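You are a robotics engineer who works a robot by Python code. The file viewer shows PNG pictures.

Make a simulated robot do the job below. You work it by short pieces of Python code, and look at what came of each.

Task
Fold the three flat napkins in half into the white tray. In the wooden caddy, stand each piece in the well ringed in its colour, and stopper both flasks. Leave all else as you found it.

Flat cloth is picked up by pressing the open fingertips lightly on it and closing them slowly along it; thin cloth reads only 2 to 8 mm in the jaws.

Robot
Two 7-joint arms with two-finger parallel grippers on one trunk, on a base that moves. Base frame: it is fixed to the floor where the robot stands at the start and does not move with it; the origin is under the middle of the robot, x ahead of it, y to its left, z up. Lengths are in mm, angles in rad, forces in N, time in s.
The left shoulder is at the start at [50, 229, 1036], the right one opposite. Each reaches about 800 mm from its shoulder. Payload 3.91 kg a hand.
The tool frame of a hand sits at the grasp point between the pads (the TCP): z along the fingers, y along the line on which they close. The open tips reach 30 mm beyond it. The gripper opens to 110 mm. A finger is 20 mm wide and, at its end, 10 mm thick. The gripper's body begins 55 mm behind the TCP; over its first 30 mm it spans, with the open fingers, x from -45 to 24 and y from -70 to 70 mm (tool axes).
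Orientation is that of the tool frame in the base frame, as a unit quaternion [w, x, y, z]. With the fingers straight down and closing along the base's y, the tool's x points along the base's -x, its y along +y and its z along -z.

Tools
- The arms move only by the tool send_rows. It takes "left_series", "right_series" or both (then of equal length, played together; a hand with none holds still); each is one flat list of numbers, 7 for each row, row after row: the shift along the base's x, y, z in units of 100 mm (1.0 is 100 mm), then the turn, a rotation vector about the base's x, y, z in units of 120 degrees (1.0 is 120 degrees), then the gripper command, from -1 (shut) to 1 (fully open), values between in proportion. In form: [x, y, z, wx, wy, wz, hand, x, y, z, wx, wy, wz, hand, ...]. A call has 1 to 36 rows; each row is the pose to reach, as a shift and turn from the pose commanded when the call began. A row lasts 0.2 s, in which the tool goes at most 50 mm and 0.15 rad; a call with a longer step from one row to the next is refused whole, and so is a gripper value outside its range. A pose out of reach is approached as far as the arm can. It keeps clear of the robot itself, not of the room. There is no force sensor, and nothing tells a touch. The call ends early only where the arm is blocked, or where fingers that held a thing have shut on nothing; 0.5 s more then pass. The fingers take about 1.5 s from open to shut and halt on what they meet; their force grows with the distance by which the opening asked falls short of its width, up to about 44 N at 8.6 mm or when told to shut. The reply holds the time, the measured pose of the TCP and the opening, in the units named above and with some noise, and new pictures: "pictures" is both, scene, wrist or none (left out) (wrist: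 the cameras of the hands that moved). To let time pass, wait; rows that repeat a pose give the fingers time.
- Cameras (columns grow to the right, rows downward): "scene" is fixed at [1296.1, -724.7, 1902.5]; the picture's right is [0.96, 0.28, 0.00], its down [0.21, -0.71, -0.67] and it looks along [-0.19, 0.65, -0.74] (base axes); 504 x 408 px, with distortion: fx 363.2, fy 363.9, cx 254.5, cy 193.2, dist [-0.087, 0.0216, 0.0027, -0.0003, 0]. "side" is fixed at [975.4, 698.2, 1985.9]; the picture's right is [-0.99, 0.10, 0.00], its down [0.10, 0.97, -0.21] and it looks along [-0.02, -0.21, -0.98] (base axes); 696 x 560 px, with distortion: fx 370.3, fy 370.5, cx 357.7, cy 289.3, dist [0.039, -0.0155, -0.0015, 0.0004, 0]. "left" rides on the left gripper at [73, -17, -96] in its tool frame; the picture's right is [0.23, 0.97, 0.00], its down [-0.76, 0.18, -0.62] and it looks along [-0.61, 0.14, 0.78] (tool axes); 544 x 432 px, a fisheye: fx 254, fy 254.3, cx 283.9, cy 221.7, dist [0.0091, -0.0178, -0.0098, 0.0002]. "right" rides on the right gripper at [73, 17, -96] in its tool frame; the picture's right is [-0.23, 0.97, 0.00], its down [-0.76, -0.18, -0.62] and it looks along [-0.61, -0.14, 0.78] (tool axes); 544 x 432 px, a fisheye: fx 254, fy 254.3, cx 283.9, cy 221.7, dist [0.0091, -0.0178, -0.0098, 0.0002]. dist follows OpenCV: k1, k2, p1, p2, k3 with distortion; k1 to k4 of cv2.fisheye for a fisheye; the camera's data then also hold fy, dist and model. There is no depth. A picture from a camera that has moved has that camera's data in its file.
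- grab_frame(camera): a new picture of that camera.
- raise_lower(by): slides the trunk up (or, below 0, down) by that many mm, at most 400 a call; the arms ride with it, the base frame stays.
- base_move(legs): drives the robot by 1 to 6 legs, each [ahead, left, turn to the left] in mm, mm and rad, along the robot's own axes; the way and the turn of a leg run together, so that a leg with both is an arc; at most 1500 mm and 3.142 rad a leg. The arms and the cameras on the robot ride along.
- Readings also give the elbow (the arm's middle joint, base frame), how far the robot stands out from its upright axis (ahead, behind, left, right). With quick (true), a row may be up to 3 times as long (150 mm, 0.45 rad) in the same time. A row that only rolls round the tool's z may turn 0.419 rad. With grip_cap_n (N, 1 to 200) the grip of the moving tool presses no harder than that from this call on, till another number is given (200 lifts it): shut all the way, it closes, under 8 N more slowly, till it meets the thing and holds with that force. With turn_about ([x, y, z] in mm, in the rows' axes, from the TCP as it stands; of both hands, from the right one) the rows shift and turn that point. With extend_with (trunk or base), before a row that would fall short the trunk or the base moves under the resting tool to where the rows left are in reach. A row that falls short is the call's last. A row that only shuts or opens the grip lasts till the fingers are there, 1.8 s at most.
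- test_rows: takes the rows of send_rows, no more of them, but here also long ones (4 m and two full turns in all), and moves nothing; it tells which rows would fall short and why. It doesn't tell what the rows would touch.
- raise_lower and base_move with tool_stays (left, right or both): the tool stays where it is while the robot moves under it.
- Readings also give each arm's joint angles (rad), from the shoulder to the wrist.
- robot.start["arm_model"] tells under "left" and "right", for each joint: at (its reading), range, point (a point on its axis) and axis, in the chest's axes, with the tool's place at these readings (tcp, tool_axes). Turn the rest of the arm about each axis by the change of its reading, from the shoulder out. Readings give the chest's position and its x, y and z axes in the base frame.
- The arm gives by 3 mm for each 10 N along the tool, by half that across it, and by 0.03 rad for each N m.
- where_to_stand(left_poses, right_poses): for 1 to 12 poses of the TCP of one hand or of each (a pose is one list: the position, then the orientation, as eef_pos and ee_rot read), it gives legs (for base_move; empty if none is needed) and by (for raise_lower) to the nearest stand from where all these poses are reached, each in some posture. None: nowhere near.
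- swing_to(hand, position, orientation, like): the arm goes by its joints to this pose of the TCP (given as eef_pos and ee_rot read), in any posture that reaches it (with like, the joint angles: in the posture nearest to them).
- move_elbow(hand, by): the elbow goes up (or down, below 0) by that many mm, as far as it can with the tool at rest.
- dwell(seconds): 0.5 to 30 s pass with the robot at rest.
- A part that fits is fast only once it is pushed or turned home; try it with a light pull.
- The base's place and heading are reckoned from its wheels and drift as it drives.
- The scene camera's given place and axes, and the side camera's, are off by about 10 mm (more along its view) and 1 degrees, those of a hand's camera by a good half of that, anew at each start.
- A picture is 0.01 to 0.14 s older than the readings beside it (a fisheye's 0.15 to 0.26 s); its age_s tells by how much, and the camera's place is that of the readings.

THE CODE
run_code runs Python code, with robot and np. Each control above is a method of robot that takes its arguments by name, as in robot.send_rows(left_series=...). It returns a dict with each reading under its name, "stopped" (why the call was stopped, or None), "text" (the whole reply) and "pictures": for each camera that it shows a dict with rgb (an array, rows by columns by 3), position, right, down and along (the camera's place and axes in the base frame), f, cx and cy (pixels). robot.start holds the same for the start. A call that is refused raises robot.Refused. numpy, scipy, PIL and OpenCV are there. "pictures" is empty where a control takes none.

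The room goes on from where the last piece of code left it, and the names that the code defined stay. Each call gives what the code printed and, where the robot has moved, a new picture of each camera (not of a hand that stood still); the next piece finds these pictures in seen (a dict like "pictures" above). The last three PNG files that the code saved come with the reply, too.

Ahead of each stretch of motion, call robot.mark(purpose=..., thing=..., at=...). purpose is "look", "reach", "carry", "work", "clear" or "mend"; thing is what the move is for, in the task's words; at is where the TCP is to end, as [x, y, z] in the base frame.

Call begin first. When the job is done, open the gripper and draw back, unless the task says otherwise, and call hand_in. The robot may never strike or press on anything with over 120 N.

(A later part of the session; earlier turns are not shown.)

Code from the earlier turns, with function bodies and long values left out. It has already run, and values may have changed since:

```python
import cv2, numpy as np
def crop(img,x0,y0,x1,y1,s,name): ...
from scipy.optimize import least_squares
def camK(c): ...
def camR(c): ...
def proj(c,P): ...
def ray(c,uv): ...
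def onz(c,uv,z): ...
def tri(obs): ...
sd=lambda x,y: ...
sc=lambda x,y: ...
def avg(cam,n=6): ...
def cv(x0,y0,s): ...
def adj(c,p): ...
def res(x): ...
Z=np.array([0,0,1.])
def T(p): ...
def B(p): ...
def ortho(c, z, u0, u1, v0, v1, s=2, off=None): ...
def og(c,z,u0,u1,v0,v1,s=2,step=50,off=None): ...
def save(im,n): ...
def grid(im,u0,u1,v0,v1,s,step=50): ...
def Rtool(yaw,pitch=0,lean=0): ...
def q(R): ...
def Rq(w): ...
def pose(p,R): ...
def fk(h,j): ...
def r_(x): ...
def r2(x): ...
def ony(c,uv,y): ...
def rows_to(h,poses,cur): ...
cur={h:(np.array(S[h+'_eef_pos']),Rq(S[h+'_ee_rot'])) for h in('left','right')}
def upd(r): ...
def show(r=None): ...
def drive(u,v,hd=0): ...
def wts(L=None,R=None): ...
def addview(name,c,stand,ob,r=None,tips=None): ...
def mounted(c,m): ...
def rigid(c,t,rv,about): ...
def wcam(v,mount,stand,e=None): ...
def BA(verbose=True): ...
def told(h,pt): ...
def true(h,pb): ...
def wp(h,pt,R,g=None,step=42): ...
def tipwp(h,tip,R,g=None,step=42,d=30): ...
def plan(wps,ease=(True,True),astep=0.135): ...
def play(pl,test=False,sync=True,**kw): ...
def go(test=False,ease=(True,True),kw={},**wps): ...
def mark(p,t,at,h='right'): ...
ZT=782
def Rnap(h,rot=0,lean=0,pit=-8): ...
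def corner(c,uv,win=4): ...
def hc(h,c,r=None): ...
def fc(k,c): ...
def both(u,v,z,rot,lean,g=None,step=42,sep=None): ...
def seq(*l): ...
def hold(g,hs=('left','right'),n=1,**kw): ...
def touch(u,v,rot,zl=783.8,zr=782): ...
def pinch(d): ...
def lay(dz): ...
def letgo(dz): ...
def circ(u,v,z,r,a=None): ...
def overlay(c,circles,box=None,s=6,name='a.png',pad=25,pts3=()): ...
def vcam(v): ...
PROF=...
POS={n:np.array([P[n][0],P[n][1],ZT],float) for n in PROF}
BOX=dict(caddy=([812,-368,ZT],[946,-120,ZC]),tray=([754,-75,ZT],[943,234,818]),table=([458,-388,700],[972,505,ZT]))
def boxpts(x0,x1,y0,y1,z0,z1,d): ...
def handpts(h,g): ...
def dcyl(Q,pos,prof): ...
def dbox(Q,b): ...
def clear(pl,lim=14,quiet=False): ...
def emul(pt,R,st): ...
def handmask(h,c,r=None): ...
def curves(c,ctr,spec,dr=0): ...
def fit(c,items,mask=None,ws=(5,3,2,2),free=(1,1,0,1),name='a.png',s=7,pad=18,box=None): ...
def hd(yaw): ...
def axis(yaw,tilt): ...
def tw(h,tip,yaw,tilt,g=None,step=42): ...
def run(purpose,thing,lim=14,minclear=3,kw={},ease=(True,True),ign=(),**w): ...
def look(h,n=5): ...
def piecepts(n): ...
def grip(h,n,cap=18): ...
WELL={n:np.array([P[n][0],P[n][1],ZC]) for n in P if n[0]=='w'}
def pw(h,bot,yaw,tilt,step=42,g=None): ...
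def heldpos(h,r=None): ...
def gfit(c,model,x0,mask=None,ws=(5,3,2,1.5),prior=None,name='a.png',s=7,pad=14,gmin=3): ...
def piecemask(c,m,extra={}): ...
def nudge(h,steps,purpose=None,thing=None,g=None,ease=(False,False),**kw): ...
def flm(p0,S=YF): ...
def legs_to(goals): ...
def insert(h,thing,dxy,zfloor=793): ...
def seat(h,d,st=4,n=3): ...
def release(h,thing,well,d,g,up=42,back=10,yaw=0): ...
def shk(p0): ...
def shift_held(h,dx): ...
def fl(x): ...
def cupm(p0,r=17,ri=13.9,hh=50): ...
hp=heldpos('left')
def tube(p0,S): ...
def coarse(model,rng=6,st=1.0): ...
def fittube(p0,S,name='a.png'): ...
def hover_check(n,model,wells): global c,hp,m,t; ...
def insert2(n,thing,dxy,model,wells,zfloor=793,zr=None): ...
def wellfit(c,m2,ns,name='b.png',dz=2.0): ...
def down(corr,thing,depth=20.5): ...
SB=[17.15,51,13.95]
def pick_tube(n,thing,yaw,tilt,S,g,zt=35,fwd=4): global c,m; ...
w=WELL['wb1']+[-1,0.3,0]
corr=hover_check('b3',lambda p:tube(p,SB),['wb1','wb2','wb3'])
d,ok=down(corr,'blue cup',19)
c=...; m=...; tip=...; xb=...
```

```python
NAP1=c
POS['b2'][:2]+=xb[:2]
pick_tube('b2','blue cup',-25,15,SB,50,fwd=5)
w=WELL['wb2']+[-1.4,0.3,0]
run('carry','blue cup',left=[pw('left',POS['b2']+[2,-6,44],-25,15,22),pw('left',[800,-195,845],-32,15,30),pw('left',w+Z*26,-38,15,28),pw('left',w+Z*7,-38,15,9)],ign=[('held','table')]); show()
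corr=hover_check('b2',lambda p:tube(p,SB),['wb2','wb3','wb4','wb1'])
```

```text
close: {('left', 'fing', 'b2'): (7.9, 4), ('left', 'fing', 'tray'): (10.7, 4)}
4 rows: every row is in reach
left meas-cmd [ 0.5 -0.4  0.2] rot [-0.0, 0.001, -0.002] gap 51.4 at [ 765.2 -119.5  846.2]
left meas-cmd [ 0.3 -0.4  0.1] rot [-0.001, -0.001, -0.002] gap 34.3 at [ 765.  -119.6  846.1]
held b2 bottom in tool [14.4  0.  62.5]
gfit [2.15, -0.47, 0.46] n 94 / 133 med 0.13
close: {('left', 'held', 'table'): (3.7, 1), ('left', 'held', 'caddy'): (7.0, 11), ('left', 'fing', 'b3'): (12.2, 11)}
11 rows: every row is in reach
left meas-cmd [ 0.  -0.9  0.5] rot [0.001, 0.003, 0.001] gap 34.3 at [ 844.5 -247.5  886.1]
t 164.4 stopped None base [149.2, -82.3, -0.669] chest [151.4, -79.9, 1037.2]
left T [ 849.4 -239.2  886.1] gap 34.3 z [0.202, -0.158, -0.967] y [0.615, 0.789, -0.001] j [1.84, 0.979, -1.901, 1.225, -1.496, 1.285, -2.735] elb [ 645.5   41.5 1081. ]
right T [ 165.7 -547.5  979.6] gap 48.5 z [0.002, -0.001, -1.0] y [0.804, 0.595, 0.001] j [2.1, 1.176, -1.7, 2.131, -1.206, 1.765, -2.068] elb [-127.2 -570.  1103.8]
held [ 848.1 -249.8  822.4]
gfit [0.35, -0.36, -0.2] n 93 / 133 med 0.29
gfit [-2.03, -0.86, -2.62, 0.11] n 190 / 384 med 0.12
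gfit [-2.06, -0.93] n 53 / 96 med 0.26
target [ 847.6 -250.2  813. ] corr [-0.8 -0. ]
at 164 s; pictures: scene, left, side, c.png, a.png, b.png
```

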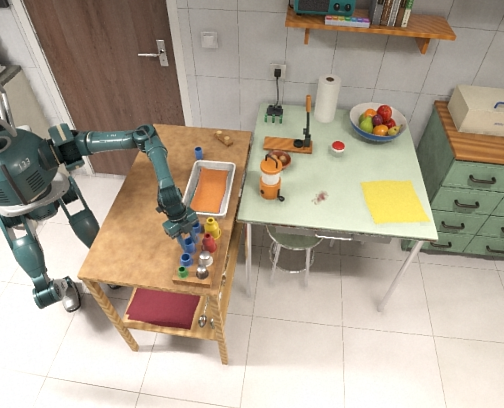

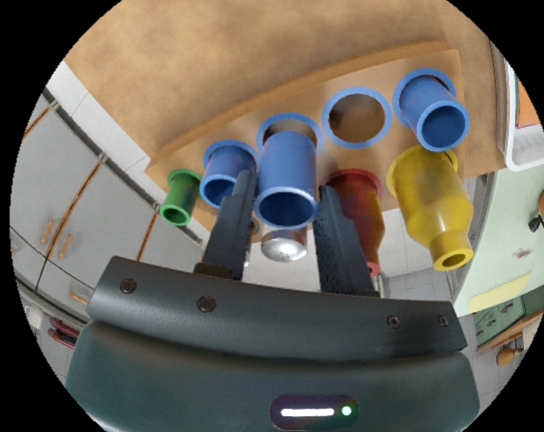

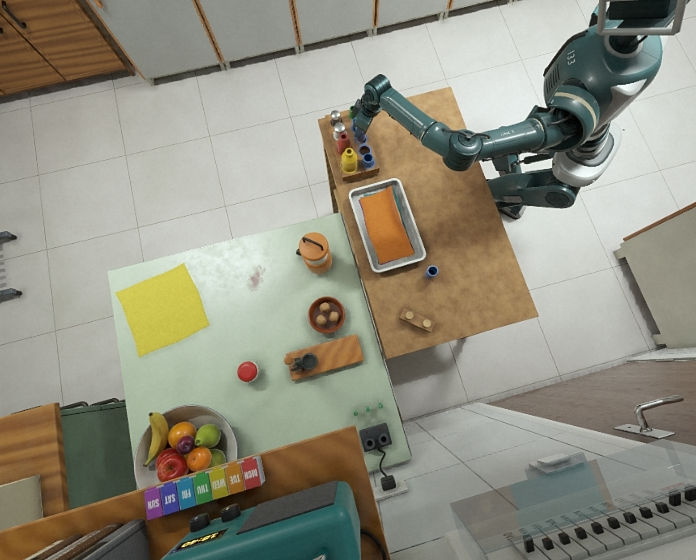

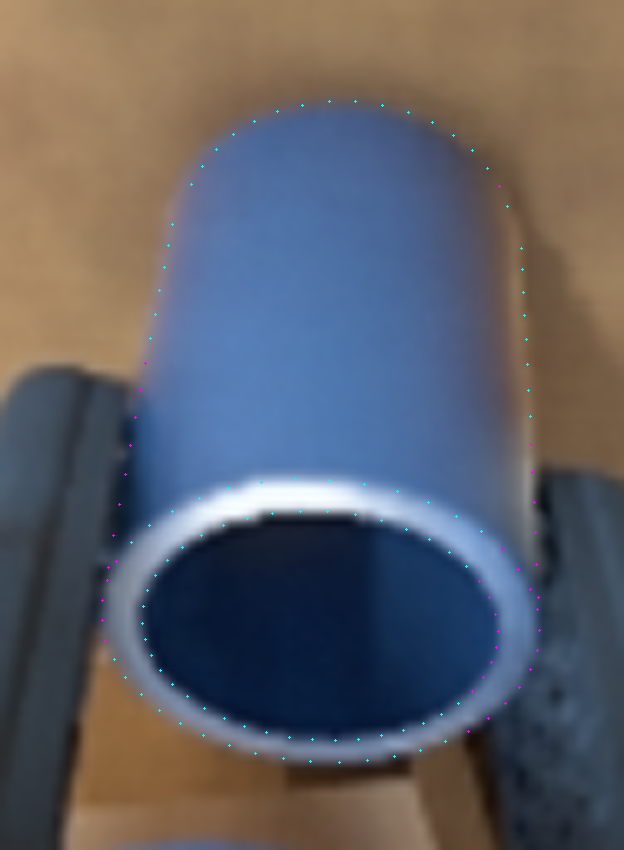

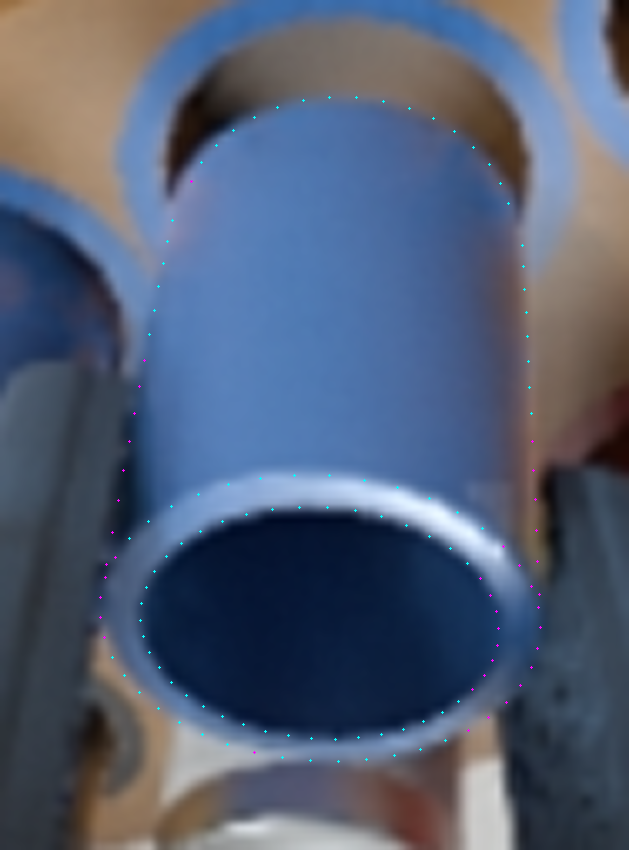

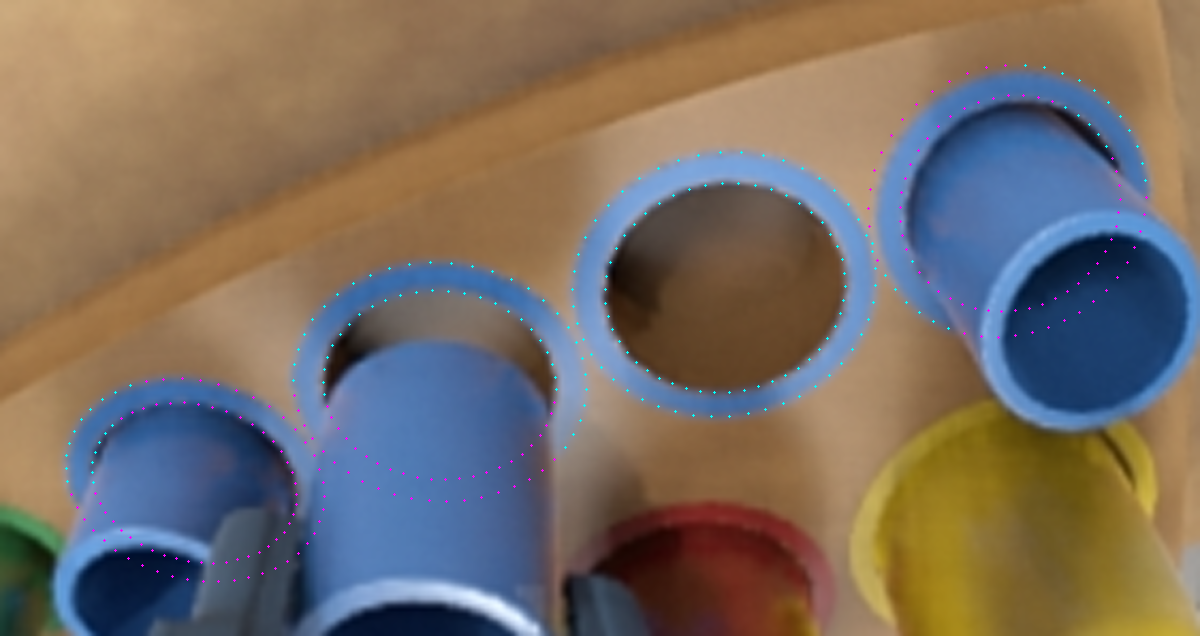

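```python
for n in('wy','wb4'): WELL[n]=WELL[n]+[1.2,0.4,0]
d,ok=down(corr,'blue cup',19.5)
if ok and heldpos('left')[2]<799:
    release('left','blue cup',WELL['wb2'],d,42,up=36,back=16,yaw=-38)
    tip=POS['b4']+Z*35+hd(55)*2
    run('reach','blue cup',left=[tw('left',[805,-150,875],-22,13,46),tw('left',[760,215,868],45,7,56),tw('left',tip-axis(55,6)*15+Z*24,55,6,58,30)]); show()
    c,m,raw=look('left'); xb=fittube(POS['b4'],SB)
```

```text
left meas-cmd [ 0.1 -0.4  0. ] rot [0.001, 0.003, 0.001] gap 34.3 at [ 843.7 -247.1  872.2]
left meas-cmd [ 0.  -0.4  2.4] rot [0.001, 0.001, 0.001] gap 34.3 at [ 843.6 -247.1  859.1]
bottom [ 847.4 -249.4  795.4] give [ 0.  -0.4  2.4]
close: {('left', 'fing', 'b2'): (-11.6, 1), ('left', 'fing', 'b3'): (2.5, 2), ('left', 'fing', 'caddy'): (10.9, 1)}
left meas-cmd [ 0.  -0.1  0.1] rot [-0.0, -0.001, 0.001] gap 42.2 at [ 831.2 -236.7  895.2]
close: {}
15 rows: every row is in reach
left meas-cmd [-0.5 -0.3  0.6] rot [-0.003, 0.002, 0.001] gap 56.2 at [751.3 276.5 886.4]
t 170.7 stopped None base [149.2, -82.3, -0.669] chest [151.1, -79.9, 1037.5]
left T [747.9 283.3 886.4] gap 56.2 z [0.058, 0.083, -0.995] y [-0.819, 0.573, -0.0] j [1.737, 2.131, -1.494, 1.503, -1.772, 1.738, -2.007] elb [ 444.1  304.3 1015. ]
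right T [ 165.6 -547.4  979.5] gap 48.5 z [0.002, -0.001, -1.0] y [0.804, 0.595, 0.001] j [2.098, 1.176, -1.7, 2.131, -1.208, 1.765, -2.068] elb [-127.2 -570.  1103.8]
gfit [-0.77, 4.88, 16.95, 51.0, 13.8] n 133 / 133 med 0.28
at 171 s; pictures: scene, left, side, a.png
```

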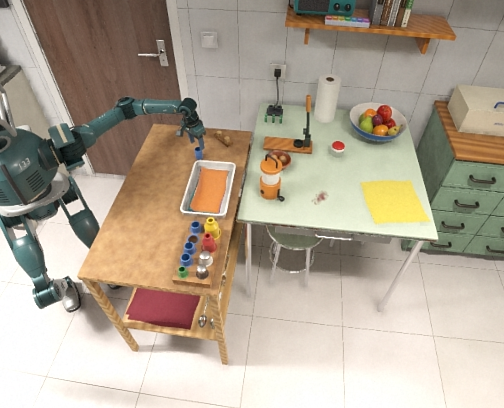

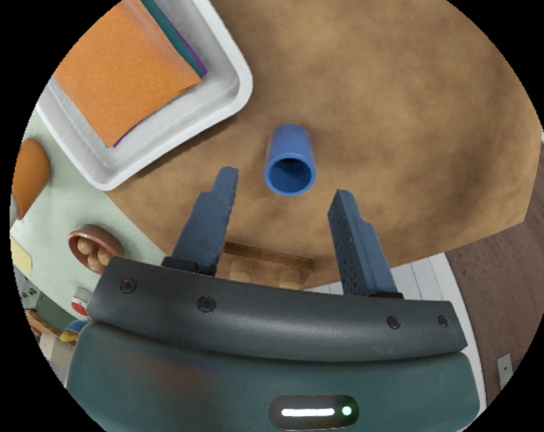

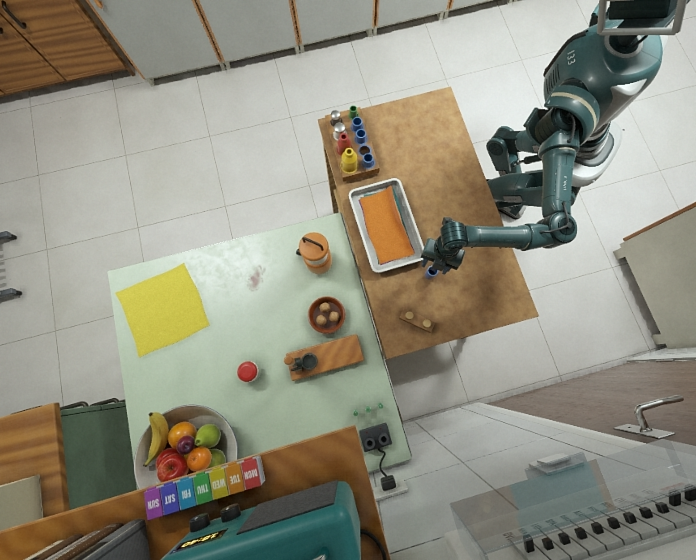

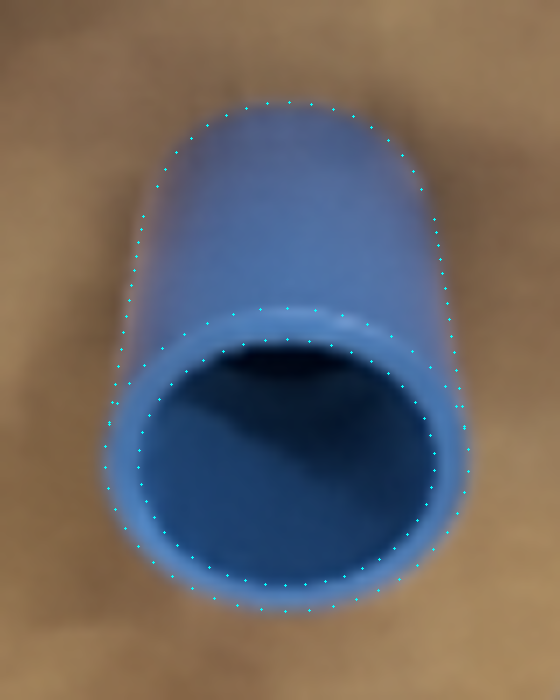

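```python
POS['b4'][:2]+=xb[:2]
pick_tube('b4','blue cup',55,6,SB,52,fwd=2)
w=WELL['wb3']+[-1.4,0,0]
run('carry','blue cup',left=[pw('left',POS['b4']+[0,-3,44],55,6,22),pw('left',[762,235,852],56,6,32),pw('left',[815,-140,866],64,6),pw('left',w+Z*46,65,6,28),pw('left',w+Z*7,65,6,13)],ign=[('held','table')]); show()
corr=hover_check('b4',lambda p:tube(p,SB),['wb3','wb2','wb4','wb1'])
```

```text
close: {('left', 'fing', 'b4'): (8.7, 3)}
4 rows: every row is in reach
left meas-cmd [-0.  -0.   0.2] rot [-0.0, 0.001, -0.001] gap 53.3 at [751.8 283.  847. ]
left meas-cmd [-0.1  0.   0.2] rot [0.001, -0.001, -0.001] gap 32.9 at [751.7 283.  847. ]
held b4 bottom in tool [ 5.7  0.  64.8]
gfit [-0.33, -0.68, -1.41] n 92 / 133 med 0.33
close: {('left', 'held', 'table'): (2.0, 1), ('left', 'held', 'b1'): (12.7, 17), ('left', 'held', 'caddy'): (7.0, 20)}
20 rows: every row is in reach
left meas-cmd [ 0.1 -0.5  0.5] rot [-0.003, -0.002, -0.0] gap 32.9 at [ 847.9 -201.9  888.9]
t 178.9 stopped None base [149.2, -82.3, -0.669] chest [151.3, -80.0, 1036.6]
left T [ 852.1 -193.5  888.9] gap 32.9 z [0.046, 0.092, -0.995] y [-0.906, 0.423, -0.003] j [1.555, 0.911, -1.384, 1.016, -1.766, 1.759, -1.091] elb [ 650.5   16.4 1037.2]
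right T [ 165.6 -547.4  979.6] gap 48.5 z [0.002, -0.001, -1.0] y [0.804, 0.595, 0.001] j [2.098, 1.176, -1.696, 2.131, -1.206, 1.766, -2.066] elb [-127.2 -570.  1103.8]
held [ 848.3 -201.8  822.5]
gfit [-0.4, 0.71, 0.11] n 80 / 133 med 0.29
gfit [-3.43, 3.7, -1.69, -0.14] n 101 / 384 med 0.14
gfit [-3.43, 3.66] n 37 / 96 med 0.11
target [ 846.1 -197.5  813.9] corr [-1.8  3.6]
at 179 s; pictures: scene, left, side, c.png, a.png, b.png
```

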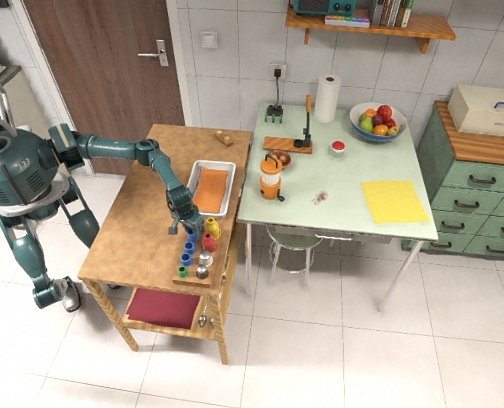

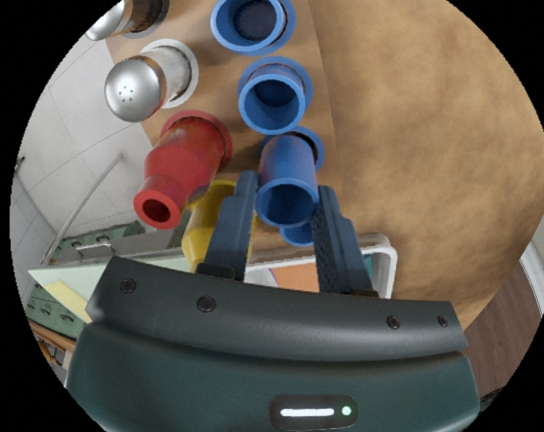

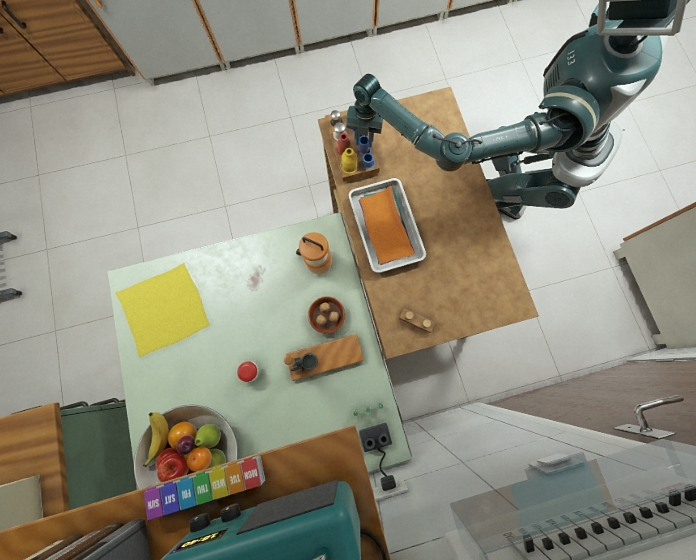

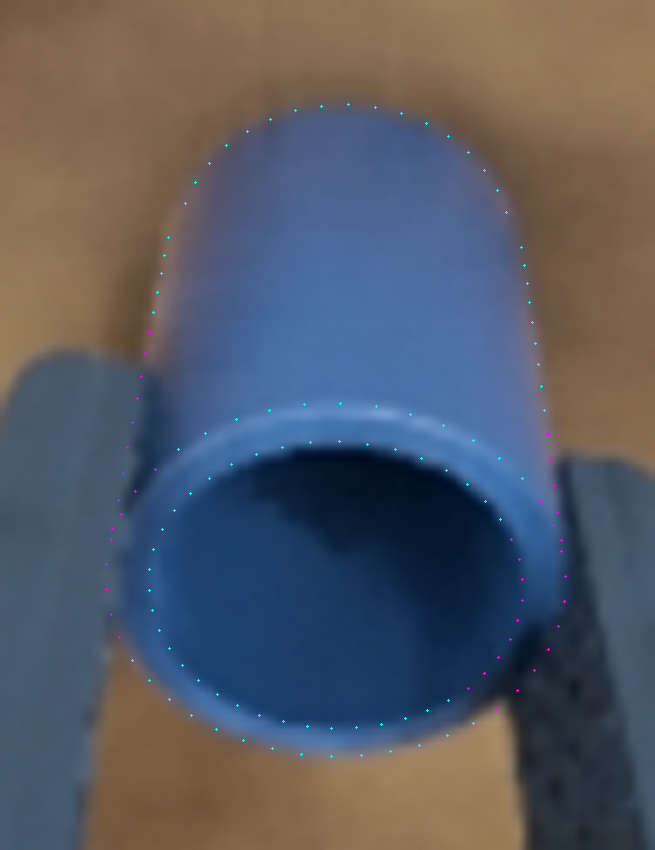

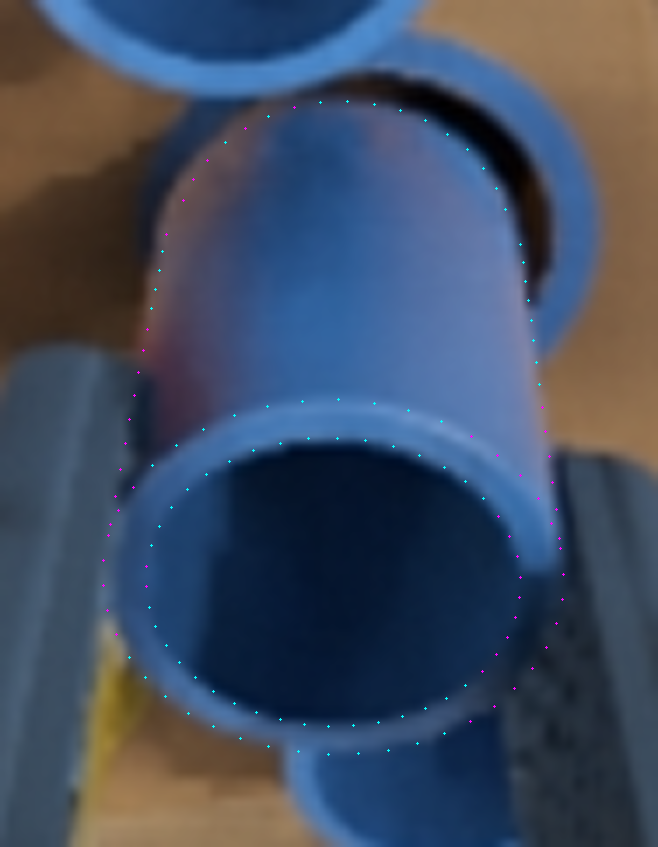

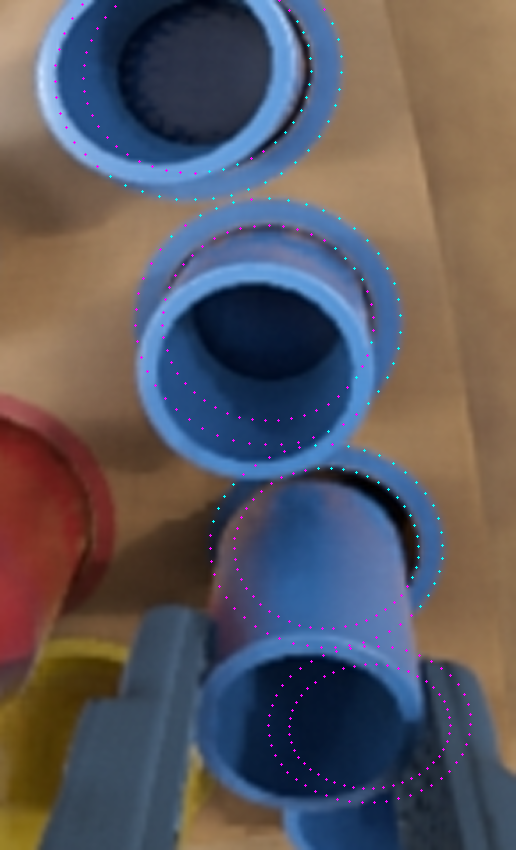

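```python
nudge('left',[([-2.0,3.1,-3.5],5)],'carry','blue cup')
corr=hover_check('b4',lambda p:tube(p,SB),['wb3','wb2','wb4','wb1'])-0.6*hd(65)[:2]; print(corr)
if np.linalg.norm(corr)<2.6:
    d,ok=down(corr,'blue cup',20)
    c,m,raw=look('left',3); crop(c['rgb'],200,70,380,250,5,'c.png')
    clear({'left':[(cur['left'][0]+B(d),cur['left'][1],0)]},25);
```

```text
left meas-cmd [-0.3 -0.3 -0.5] rot [-0.003, -0.002, -0.003] gap 32.9 at [ 845.6 -198.6  884.4]
held [ 846.  -198.5  818. ]
gfit [-0.3, 0.66, 0.34] n 84 / 133 med 0.31
gfit [-4.03, 4.94, -2.87, -0.16] n 103 / 384 med 0.14
gfit [-4.01, 4.87] n 39 / 96 med 0.12
target [ 845.5 -196.3  812.7] corr [-0.2  1.6]
[-0.4  1. ]
left meas-cmd [-0.  -0.6  0.2] rot [-0.003, -0.002, -0.001] gap 32.9 at [ 845.5 -197.9  875.9]
left meas-cmd [-0.  -0.6  2. ] rot [-0.003, -0.005, -0.001] gap 32.9 at [ 845.5 -197.9  861.7]
bottom [ 846.1 -197.9  795.3] give [-0.  -0.6  2. ]
close: {('left', 'fing', 'yellow'): (24.7, 1), ('left', 'fing', 'red'): (20.6, 1), ('left', 'fing', 'b1'): (10.6, 1), ('left', 'fing', 'b2'): (18.3, 1), ('left', 'fing', 'caddy'): (14.5, 1), ('left', 'held', 'b1'): (9.2, 1), ('left', 'held', 'b2'): (17.7, 1), ('left', 'held', 'caddy'): (-15.3, 1), ('left', 'held', 'table'): (11.9, 1)}
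at 181 s; pictures: scene, left, side, a.png, b.png, c.png
```

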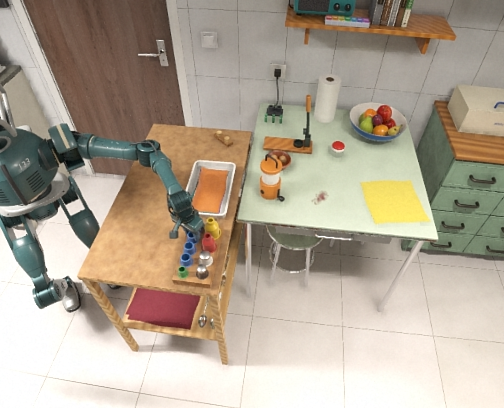

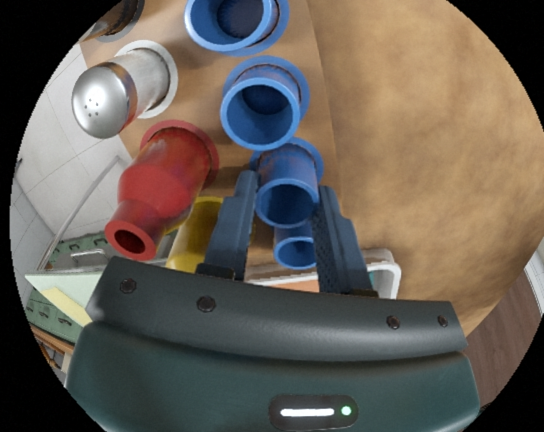

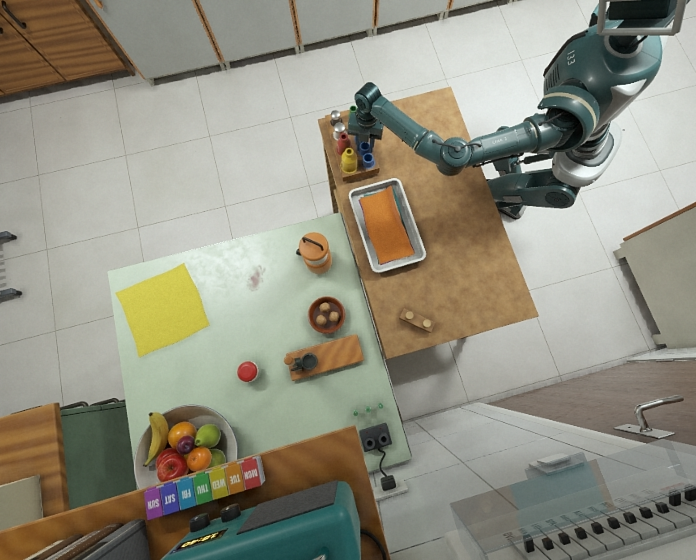

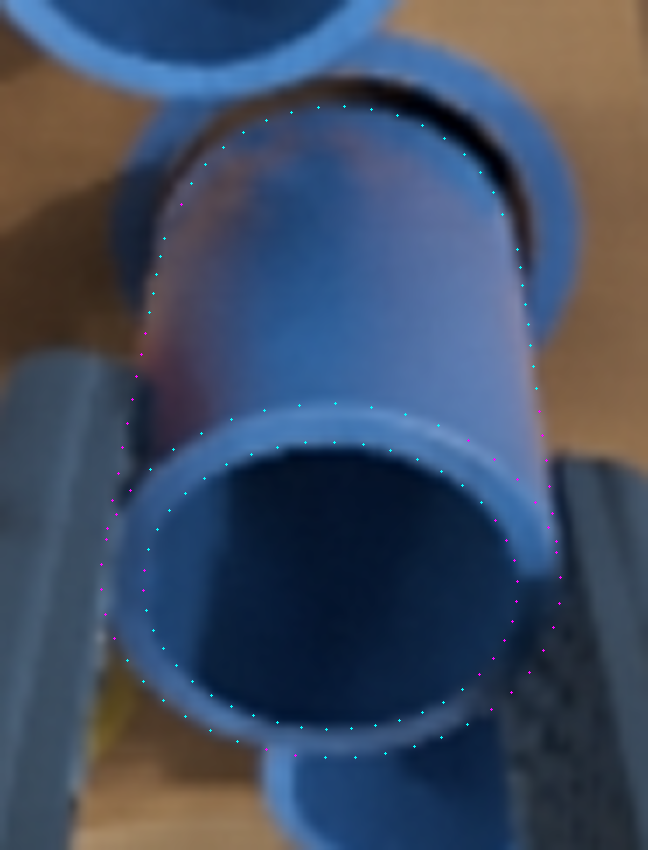

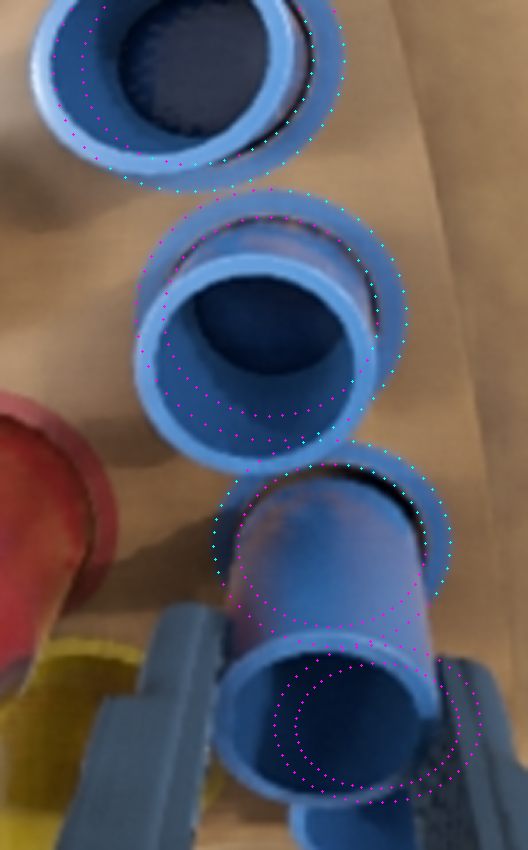

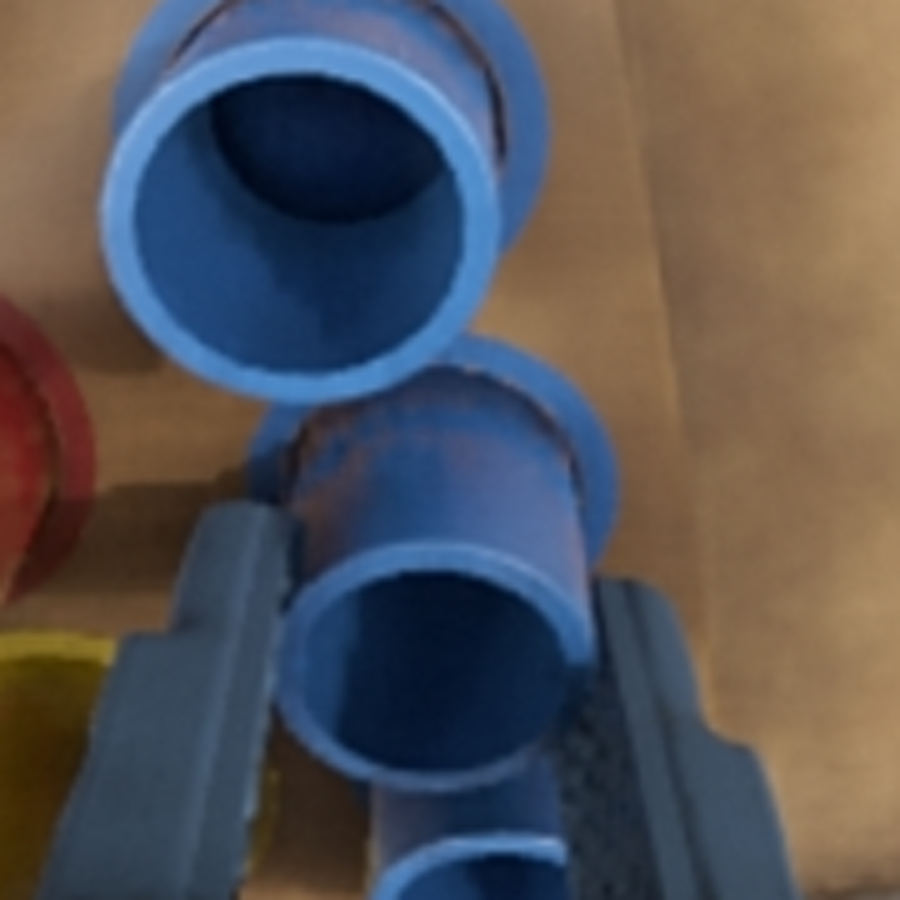

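```python
release('left','blue cup',WELL['wb3'],d,44,up=46,back=0,yaw=65)
POS['st1']=np.array([866,398.5,ZT]); POS['st2']=np.array([820,437,ZT]); PROF['st1']=PROF['st2']=[(0,16.5,8),(16.5,34,12.3)]
tip=POS['st1']+Z*23.5+hd(38)*1.5
run('reach','stopper',left=[tw('left',[828,-120,880],61,8,44),tw('left',[835,290,862],43,20,46),tw('left',tip-axis(38,22)*15+Z*22,38,22,46,28)]); show()
c,m,raw=look('left')
def stm(p0): return lambda x:curves(c,p0+[x[0],x[1],0],[('c',34,x[2],-180,172,0),('c',x[3],x[2],-70,70,0),('s',18,32,x[2])])
for n,nm in(('st1','a.png'),('st2','b.png')):
    x0=coarse(lambda x:stm(POS[n])([x[0],x[1],12.3,16.5])); y=gfit(c,stm(POS[n]),[*x0,12.3,16.5],m,ws=(2,1.5,1.5),prior=[5,5,1,3],name=nm,s=10,gmin=2)
    if n=='st1': ys=y
```

```text
close: {('left', 'fing', 'b1'): (10.4, 1), ('left', 'fing', 'b4'): (-14.3, 1)}
left meas-cmd [-0.4  0.   0.6] rot [-0.003, -0.005, -0.001] gap 43.9 at [ 845.1 -197.2  908.3]
close: {}
17 rows: every row is in reach
left meas-cmd [-0.1 -0.2  0.5] rot [-0.005, 0.002, 0.001] gap 46.8 at [853.7 388.9 869.7]
t 186.2 stopped None base [149.2, -82.3, -0.669] chest [151.2, -80.0, 1036.5]
left T [848.5 397.3 869.7] gap 46.8 z [0.293, 0.227, -0.929] y [-0.617, 0.787, -0.002] j [1.588, 1.918, -1.534, 0.888, -1.785, 1.272, -2.646] elb [ 503.3  277.1 1035.9]
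right T [ 165.6 -547.5  979.6] gap 48.5 z [0.002, -0.001, -1.0] y [0.804, 0.595, 0.001] j [2.098, 1.176, -1.696, 2.131, -1.206, 1.766, -2.068] elb [-127.2 -570.  1103.8]
gfit [-0.36, -0.18, 12.03, 17.23] n 89 / 89 med 0.29
gfit [0.63, -1.12, 12.22, 17.82] n 85 / 89 med 0.12
at 186 s; pictures: scene, left, side, a.png, b.png
```

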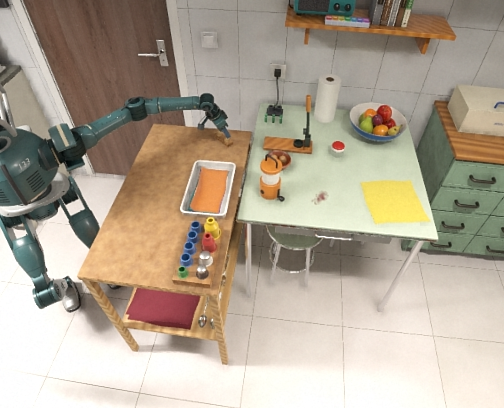

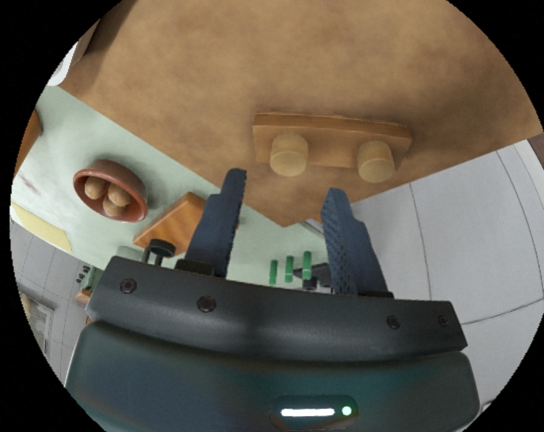

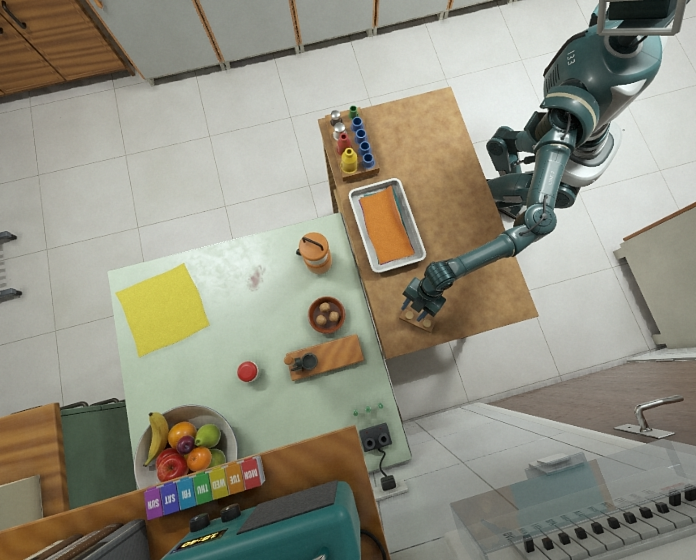

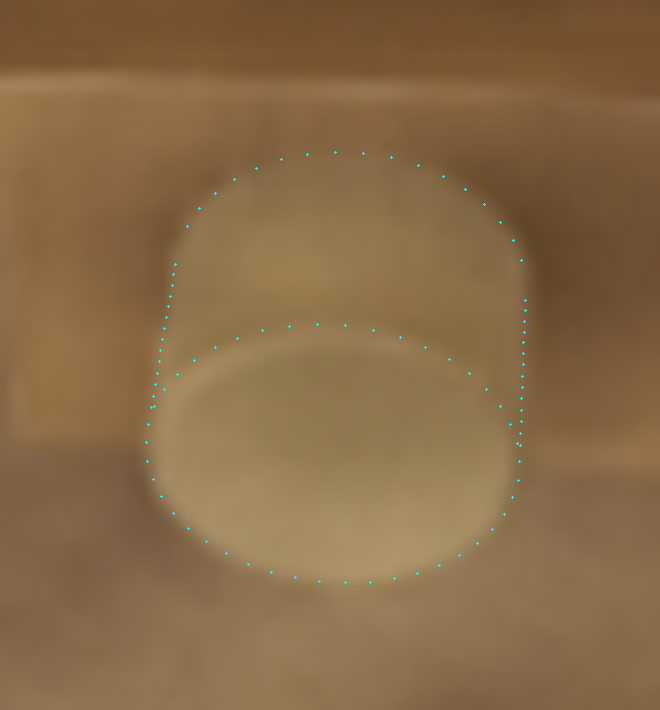

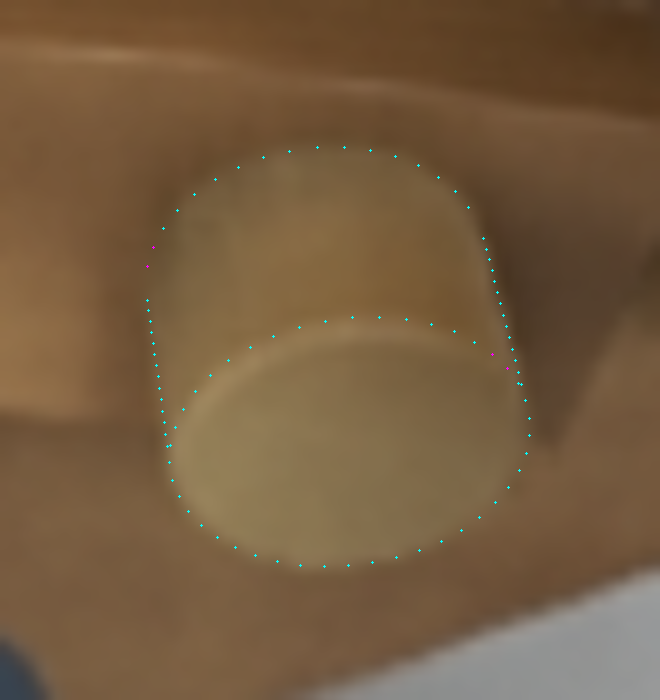

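```python
im=np.clip((c['rgb'].astype(float)-40)*1.9,0,255).astype(np.uint8)
crop(im,240,100,425,195,7,'a.png')
```

```text
at 186 s; pictures: a.png
```

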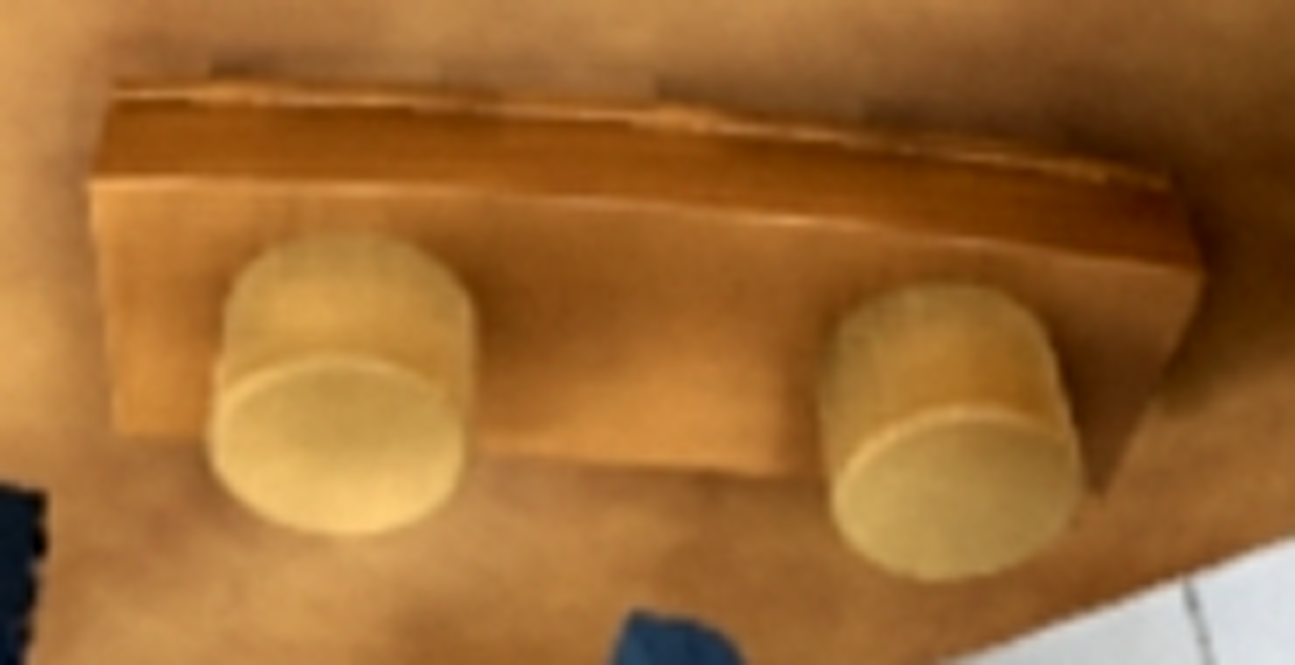

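```python
a_=cv(240,100,7)
for zt in (782,780):
  for lo,hi in (((112,77),(89,180)),((1168,170),(1205,268))):
    pb=onz(c,a_(*lo),zt)[0]
    o=least_squares(lambda z:proj(c,pb+[0,0,z[0]])[0]-a_(*hi),[16]); print(zt,T(pb),o.x,o.fun)
for zb in (797,799):
    C4=T(onz(c,[a_(89,180),a_(1205,268),a_(1102,497),a_(116,434)],zb)); print(zb,C4[:,:2].tolist(),np.linalg.norm(C4[0]-C4[1]),np.linalg.norm(C4[0]-C4[3]),C4.mean(0))
print((POS['st1'][:2]+ys[:2]+POS['st2'][:2]+y[:2])/2,np.linalg.norm(POS['st1'][:2]+ys[:2]-POS['st2'][:2]-y[:2]))
```

```text
782 [873.4 369.1 782. ] [16.9] [-0.9 -0.3]
782 [790.9 438.5 782. ] [15.6] [ 0.2 -0.1]
780 [874.6 369.9 780. ] [17.1] [-0.9 -0.3]
780 [791.  440.2 780. ] [15.8] [ 0.2 -0.1]
797 [[874.4176920079246, 370.43709775637075], [791.0806053172195, 439.0517426525325], [812.9318725055738, 465.2363851437614], [897.415673800753, 396.67333420935785]] 107.94924507526898 34.88907092142628 [844.  417.8 797. ]
799 [[873.0337682778569, 369.5676205885225], [790.9523855627813, 437.14839586188015], [812.4744029036721, 462.9384942073711], [895.6852217923943, 395.4085354898714]] 106.32269078125695 34.363370458382 [843.  416.3 799. ]
[843.1 417.1] 58.62323482827987
at 186 s; pictures: none, as the robot has not moved
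```

```python
POS['st1'][:2]+=ys[:2]; POS['st2'][:2]+=y[:2]
BOX.pop('blk',None)
tip=POS['st1']+Z*22+hd(38)*2
run('reach','stopper',left=[tw('left',tip,38,22,40,step=14)])
grip('left','st1',200)
c,m,raw=look('left'); hp=heldpos('left'); print(hp,POS['st1'])
def stm2(p0,r=12.25): return lambda x:curves(c,p0+[x[0],x[1],x[2]],[('c',34,r,-180,172,0),('c',17.2,r-.3,-70,70,0),('s',18,32,r)])
x0=coarse(stm2(hp),5); x=gfit(c,stm2(hp),[*x0,0],m,ws=(2,1.5,1.5),prior=[3,3,3],name='a.png',s=10,gmin=2)
```

```text
Traceback (most recent call last):
  File "code86", line 2, in <module>
    POS['st1'][:2]+=ys[:2]; POS['st2'][:2]+=y[:2]
                            ^^^^^^^^^^^^^^^^^^^^^
numpy._core._exceptions._UFuncOutputCastingError: Cannot cast ufunc 'add' output from dtype('float64') to dtype('int64') with casting rule 'same_kind'
at 186 s; pictures: none, as the robot has not moved
```

```python
POS['st2']=POS['st2'].astype(float); POS['st2'][:2]+=y[:2]; print(POS['st1'],POS['st2'])
tip=POS['st1']+Z*22+hd(38)*2
run('reach','stopper',left=[tw('left',tip,38,22,40,step=14)])
grip('left','st1',200)
c,m,raw=look('left'); hp=heldpos('left'); print(hp,POS['st1'])
def stm2(p0,r=12.25): return lambda x:curves(c,p0+[x[0],x[1],x[2]],[('c',34,r,-180,172,0),('c',17.2,r-.3,-70,70,0),('s',18,32,r)])
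x0=coarse(stm2(hp),5); x=gfit(c,stm2(hp),[*x0,0],m,ws=(2,1.5,1.5),prior=[3,3,3],name='a.png',s=10,gmin=2)
```

```text
[865.6 398.3 782. ] [820.6 435.9 782. ]
close: {('left', 'fing', 'st1'): (7.7, 4), ('left', 'fing', 'st2'): (10.3, 4)}
4 rows: every row is in reach
left meas-cmd [-0.2 -0.6  0.4] rot [-0.003, 0.002, 0.002] gap 39.8 at [858.2 392.  832.2]
left meas-cmd [-0.1 -0.2  0.4] rot [-0.003, 0.002, 0.002] gap 23.0 at [858.3 392.4 832.2]
held st1 bottom in tool [ 9.9  0.  50.1]
[865.7 398.2 782. ] [865.6 398.3 782. ]
gfit [-0.62, -0.44, -0.39] n 33 / 89 med 0.12
at 188 s; pictures: scene, left, side, a.png
```

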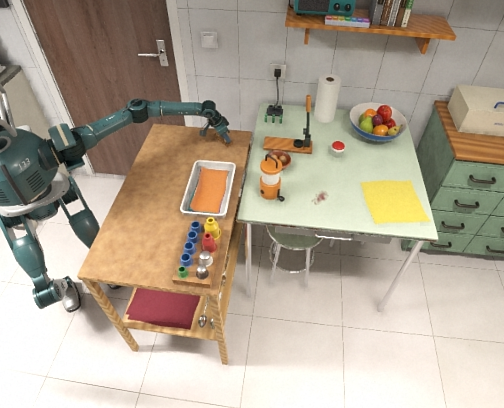

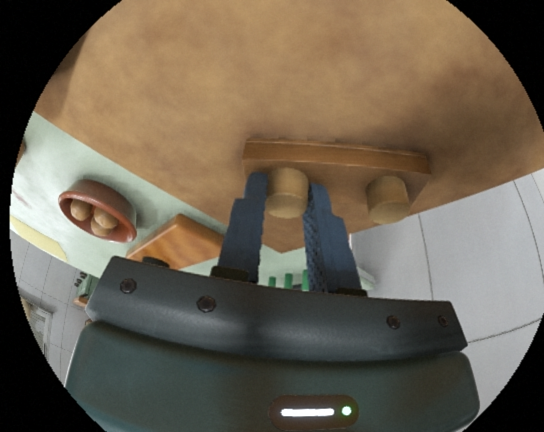

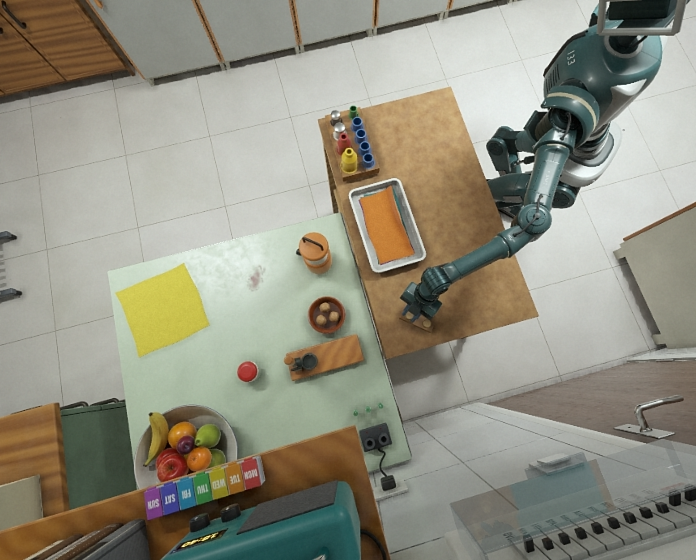

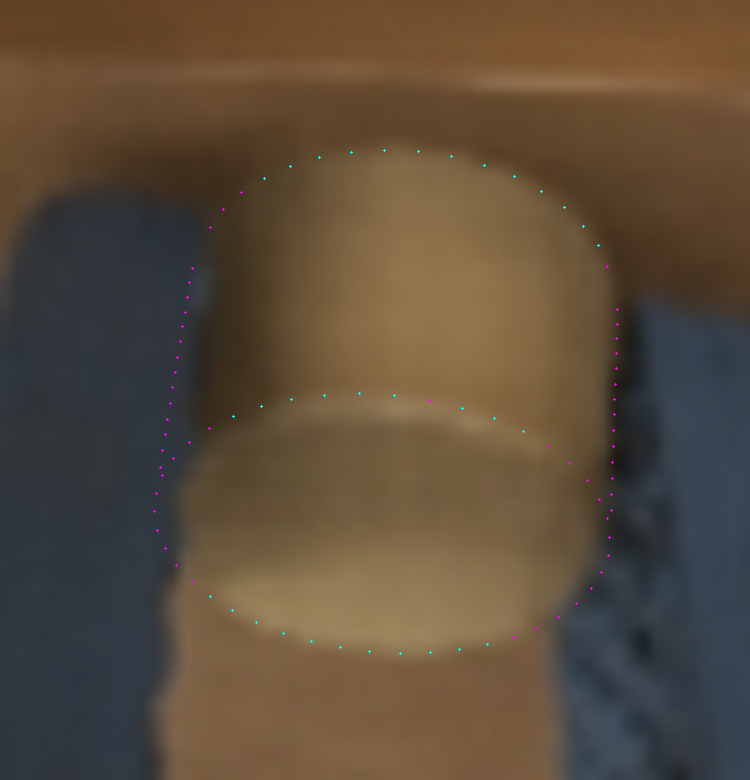

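```python
POS['red']=np.array([WELL['wr'][0]-1.5,WELL['wr'][1],793.5]); POS['yellow']=np.array([WELL['wy'][0]-1.5,WELL['wy'][1],793.2])
run('carry','stopper',left=[pw('left',POS['st1']+[0,0,24],38,22,9),pw('left',POS['st1']+[0,-6,45],38,22,20)],ign=[('held','table')])
c,m,raw=look('left'); hp=heldpos('left'); crop(c['rgb'],220,90,430,240,5,'c.png')
im=overlay(c,[(*hp[:2],hp[2]+z,r) for z,r in((34,12.25),(17,12.25),(3,8))],s=12,pad=14,name='a.png')
```

```text
close: {('left', 'held', 'table'): (1.1, 1)}
5 rows: every row is in reach
left meas-cmd [-0.2 -0.4  0.1] rot [-0.003, 0.002, 0.002] gap 23.0 at [857.9 386.  877.3]
a.png (247, 141, 322, 232) 12
at 190 s; pictures: scene, left, side, c.png, a.png
```

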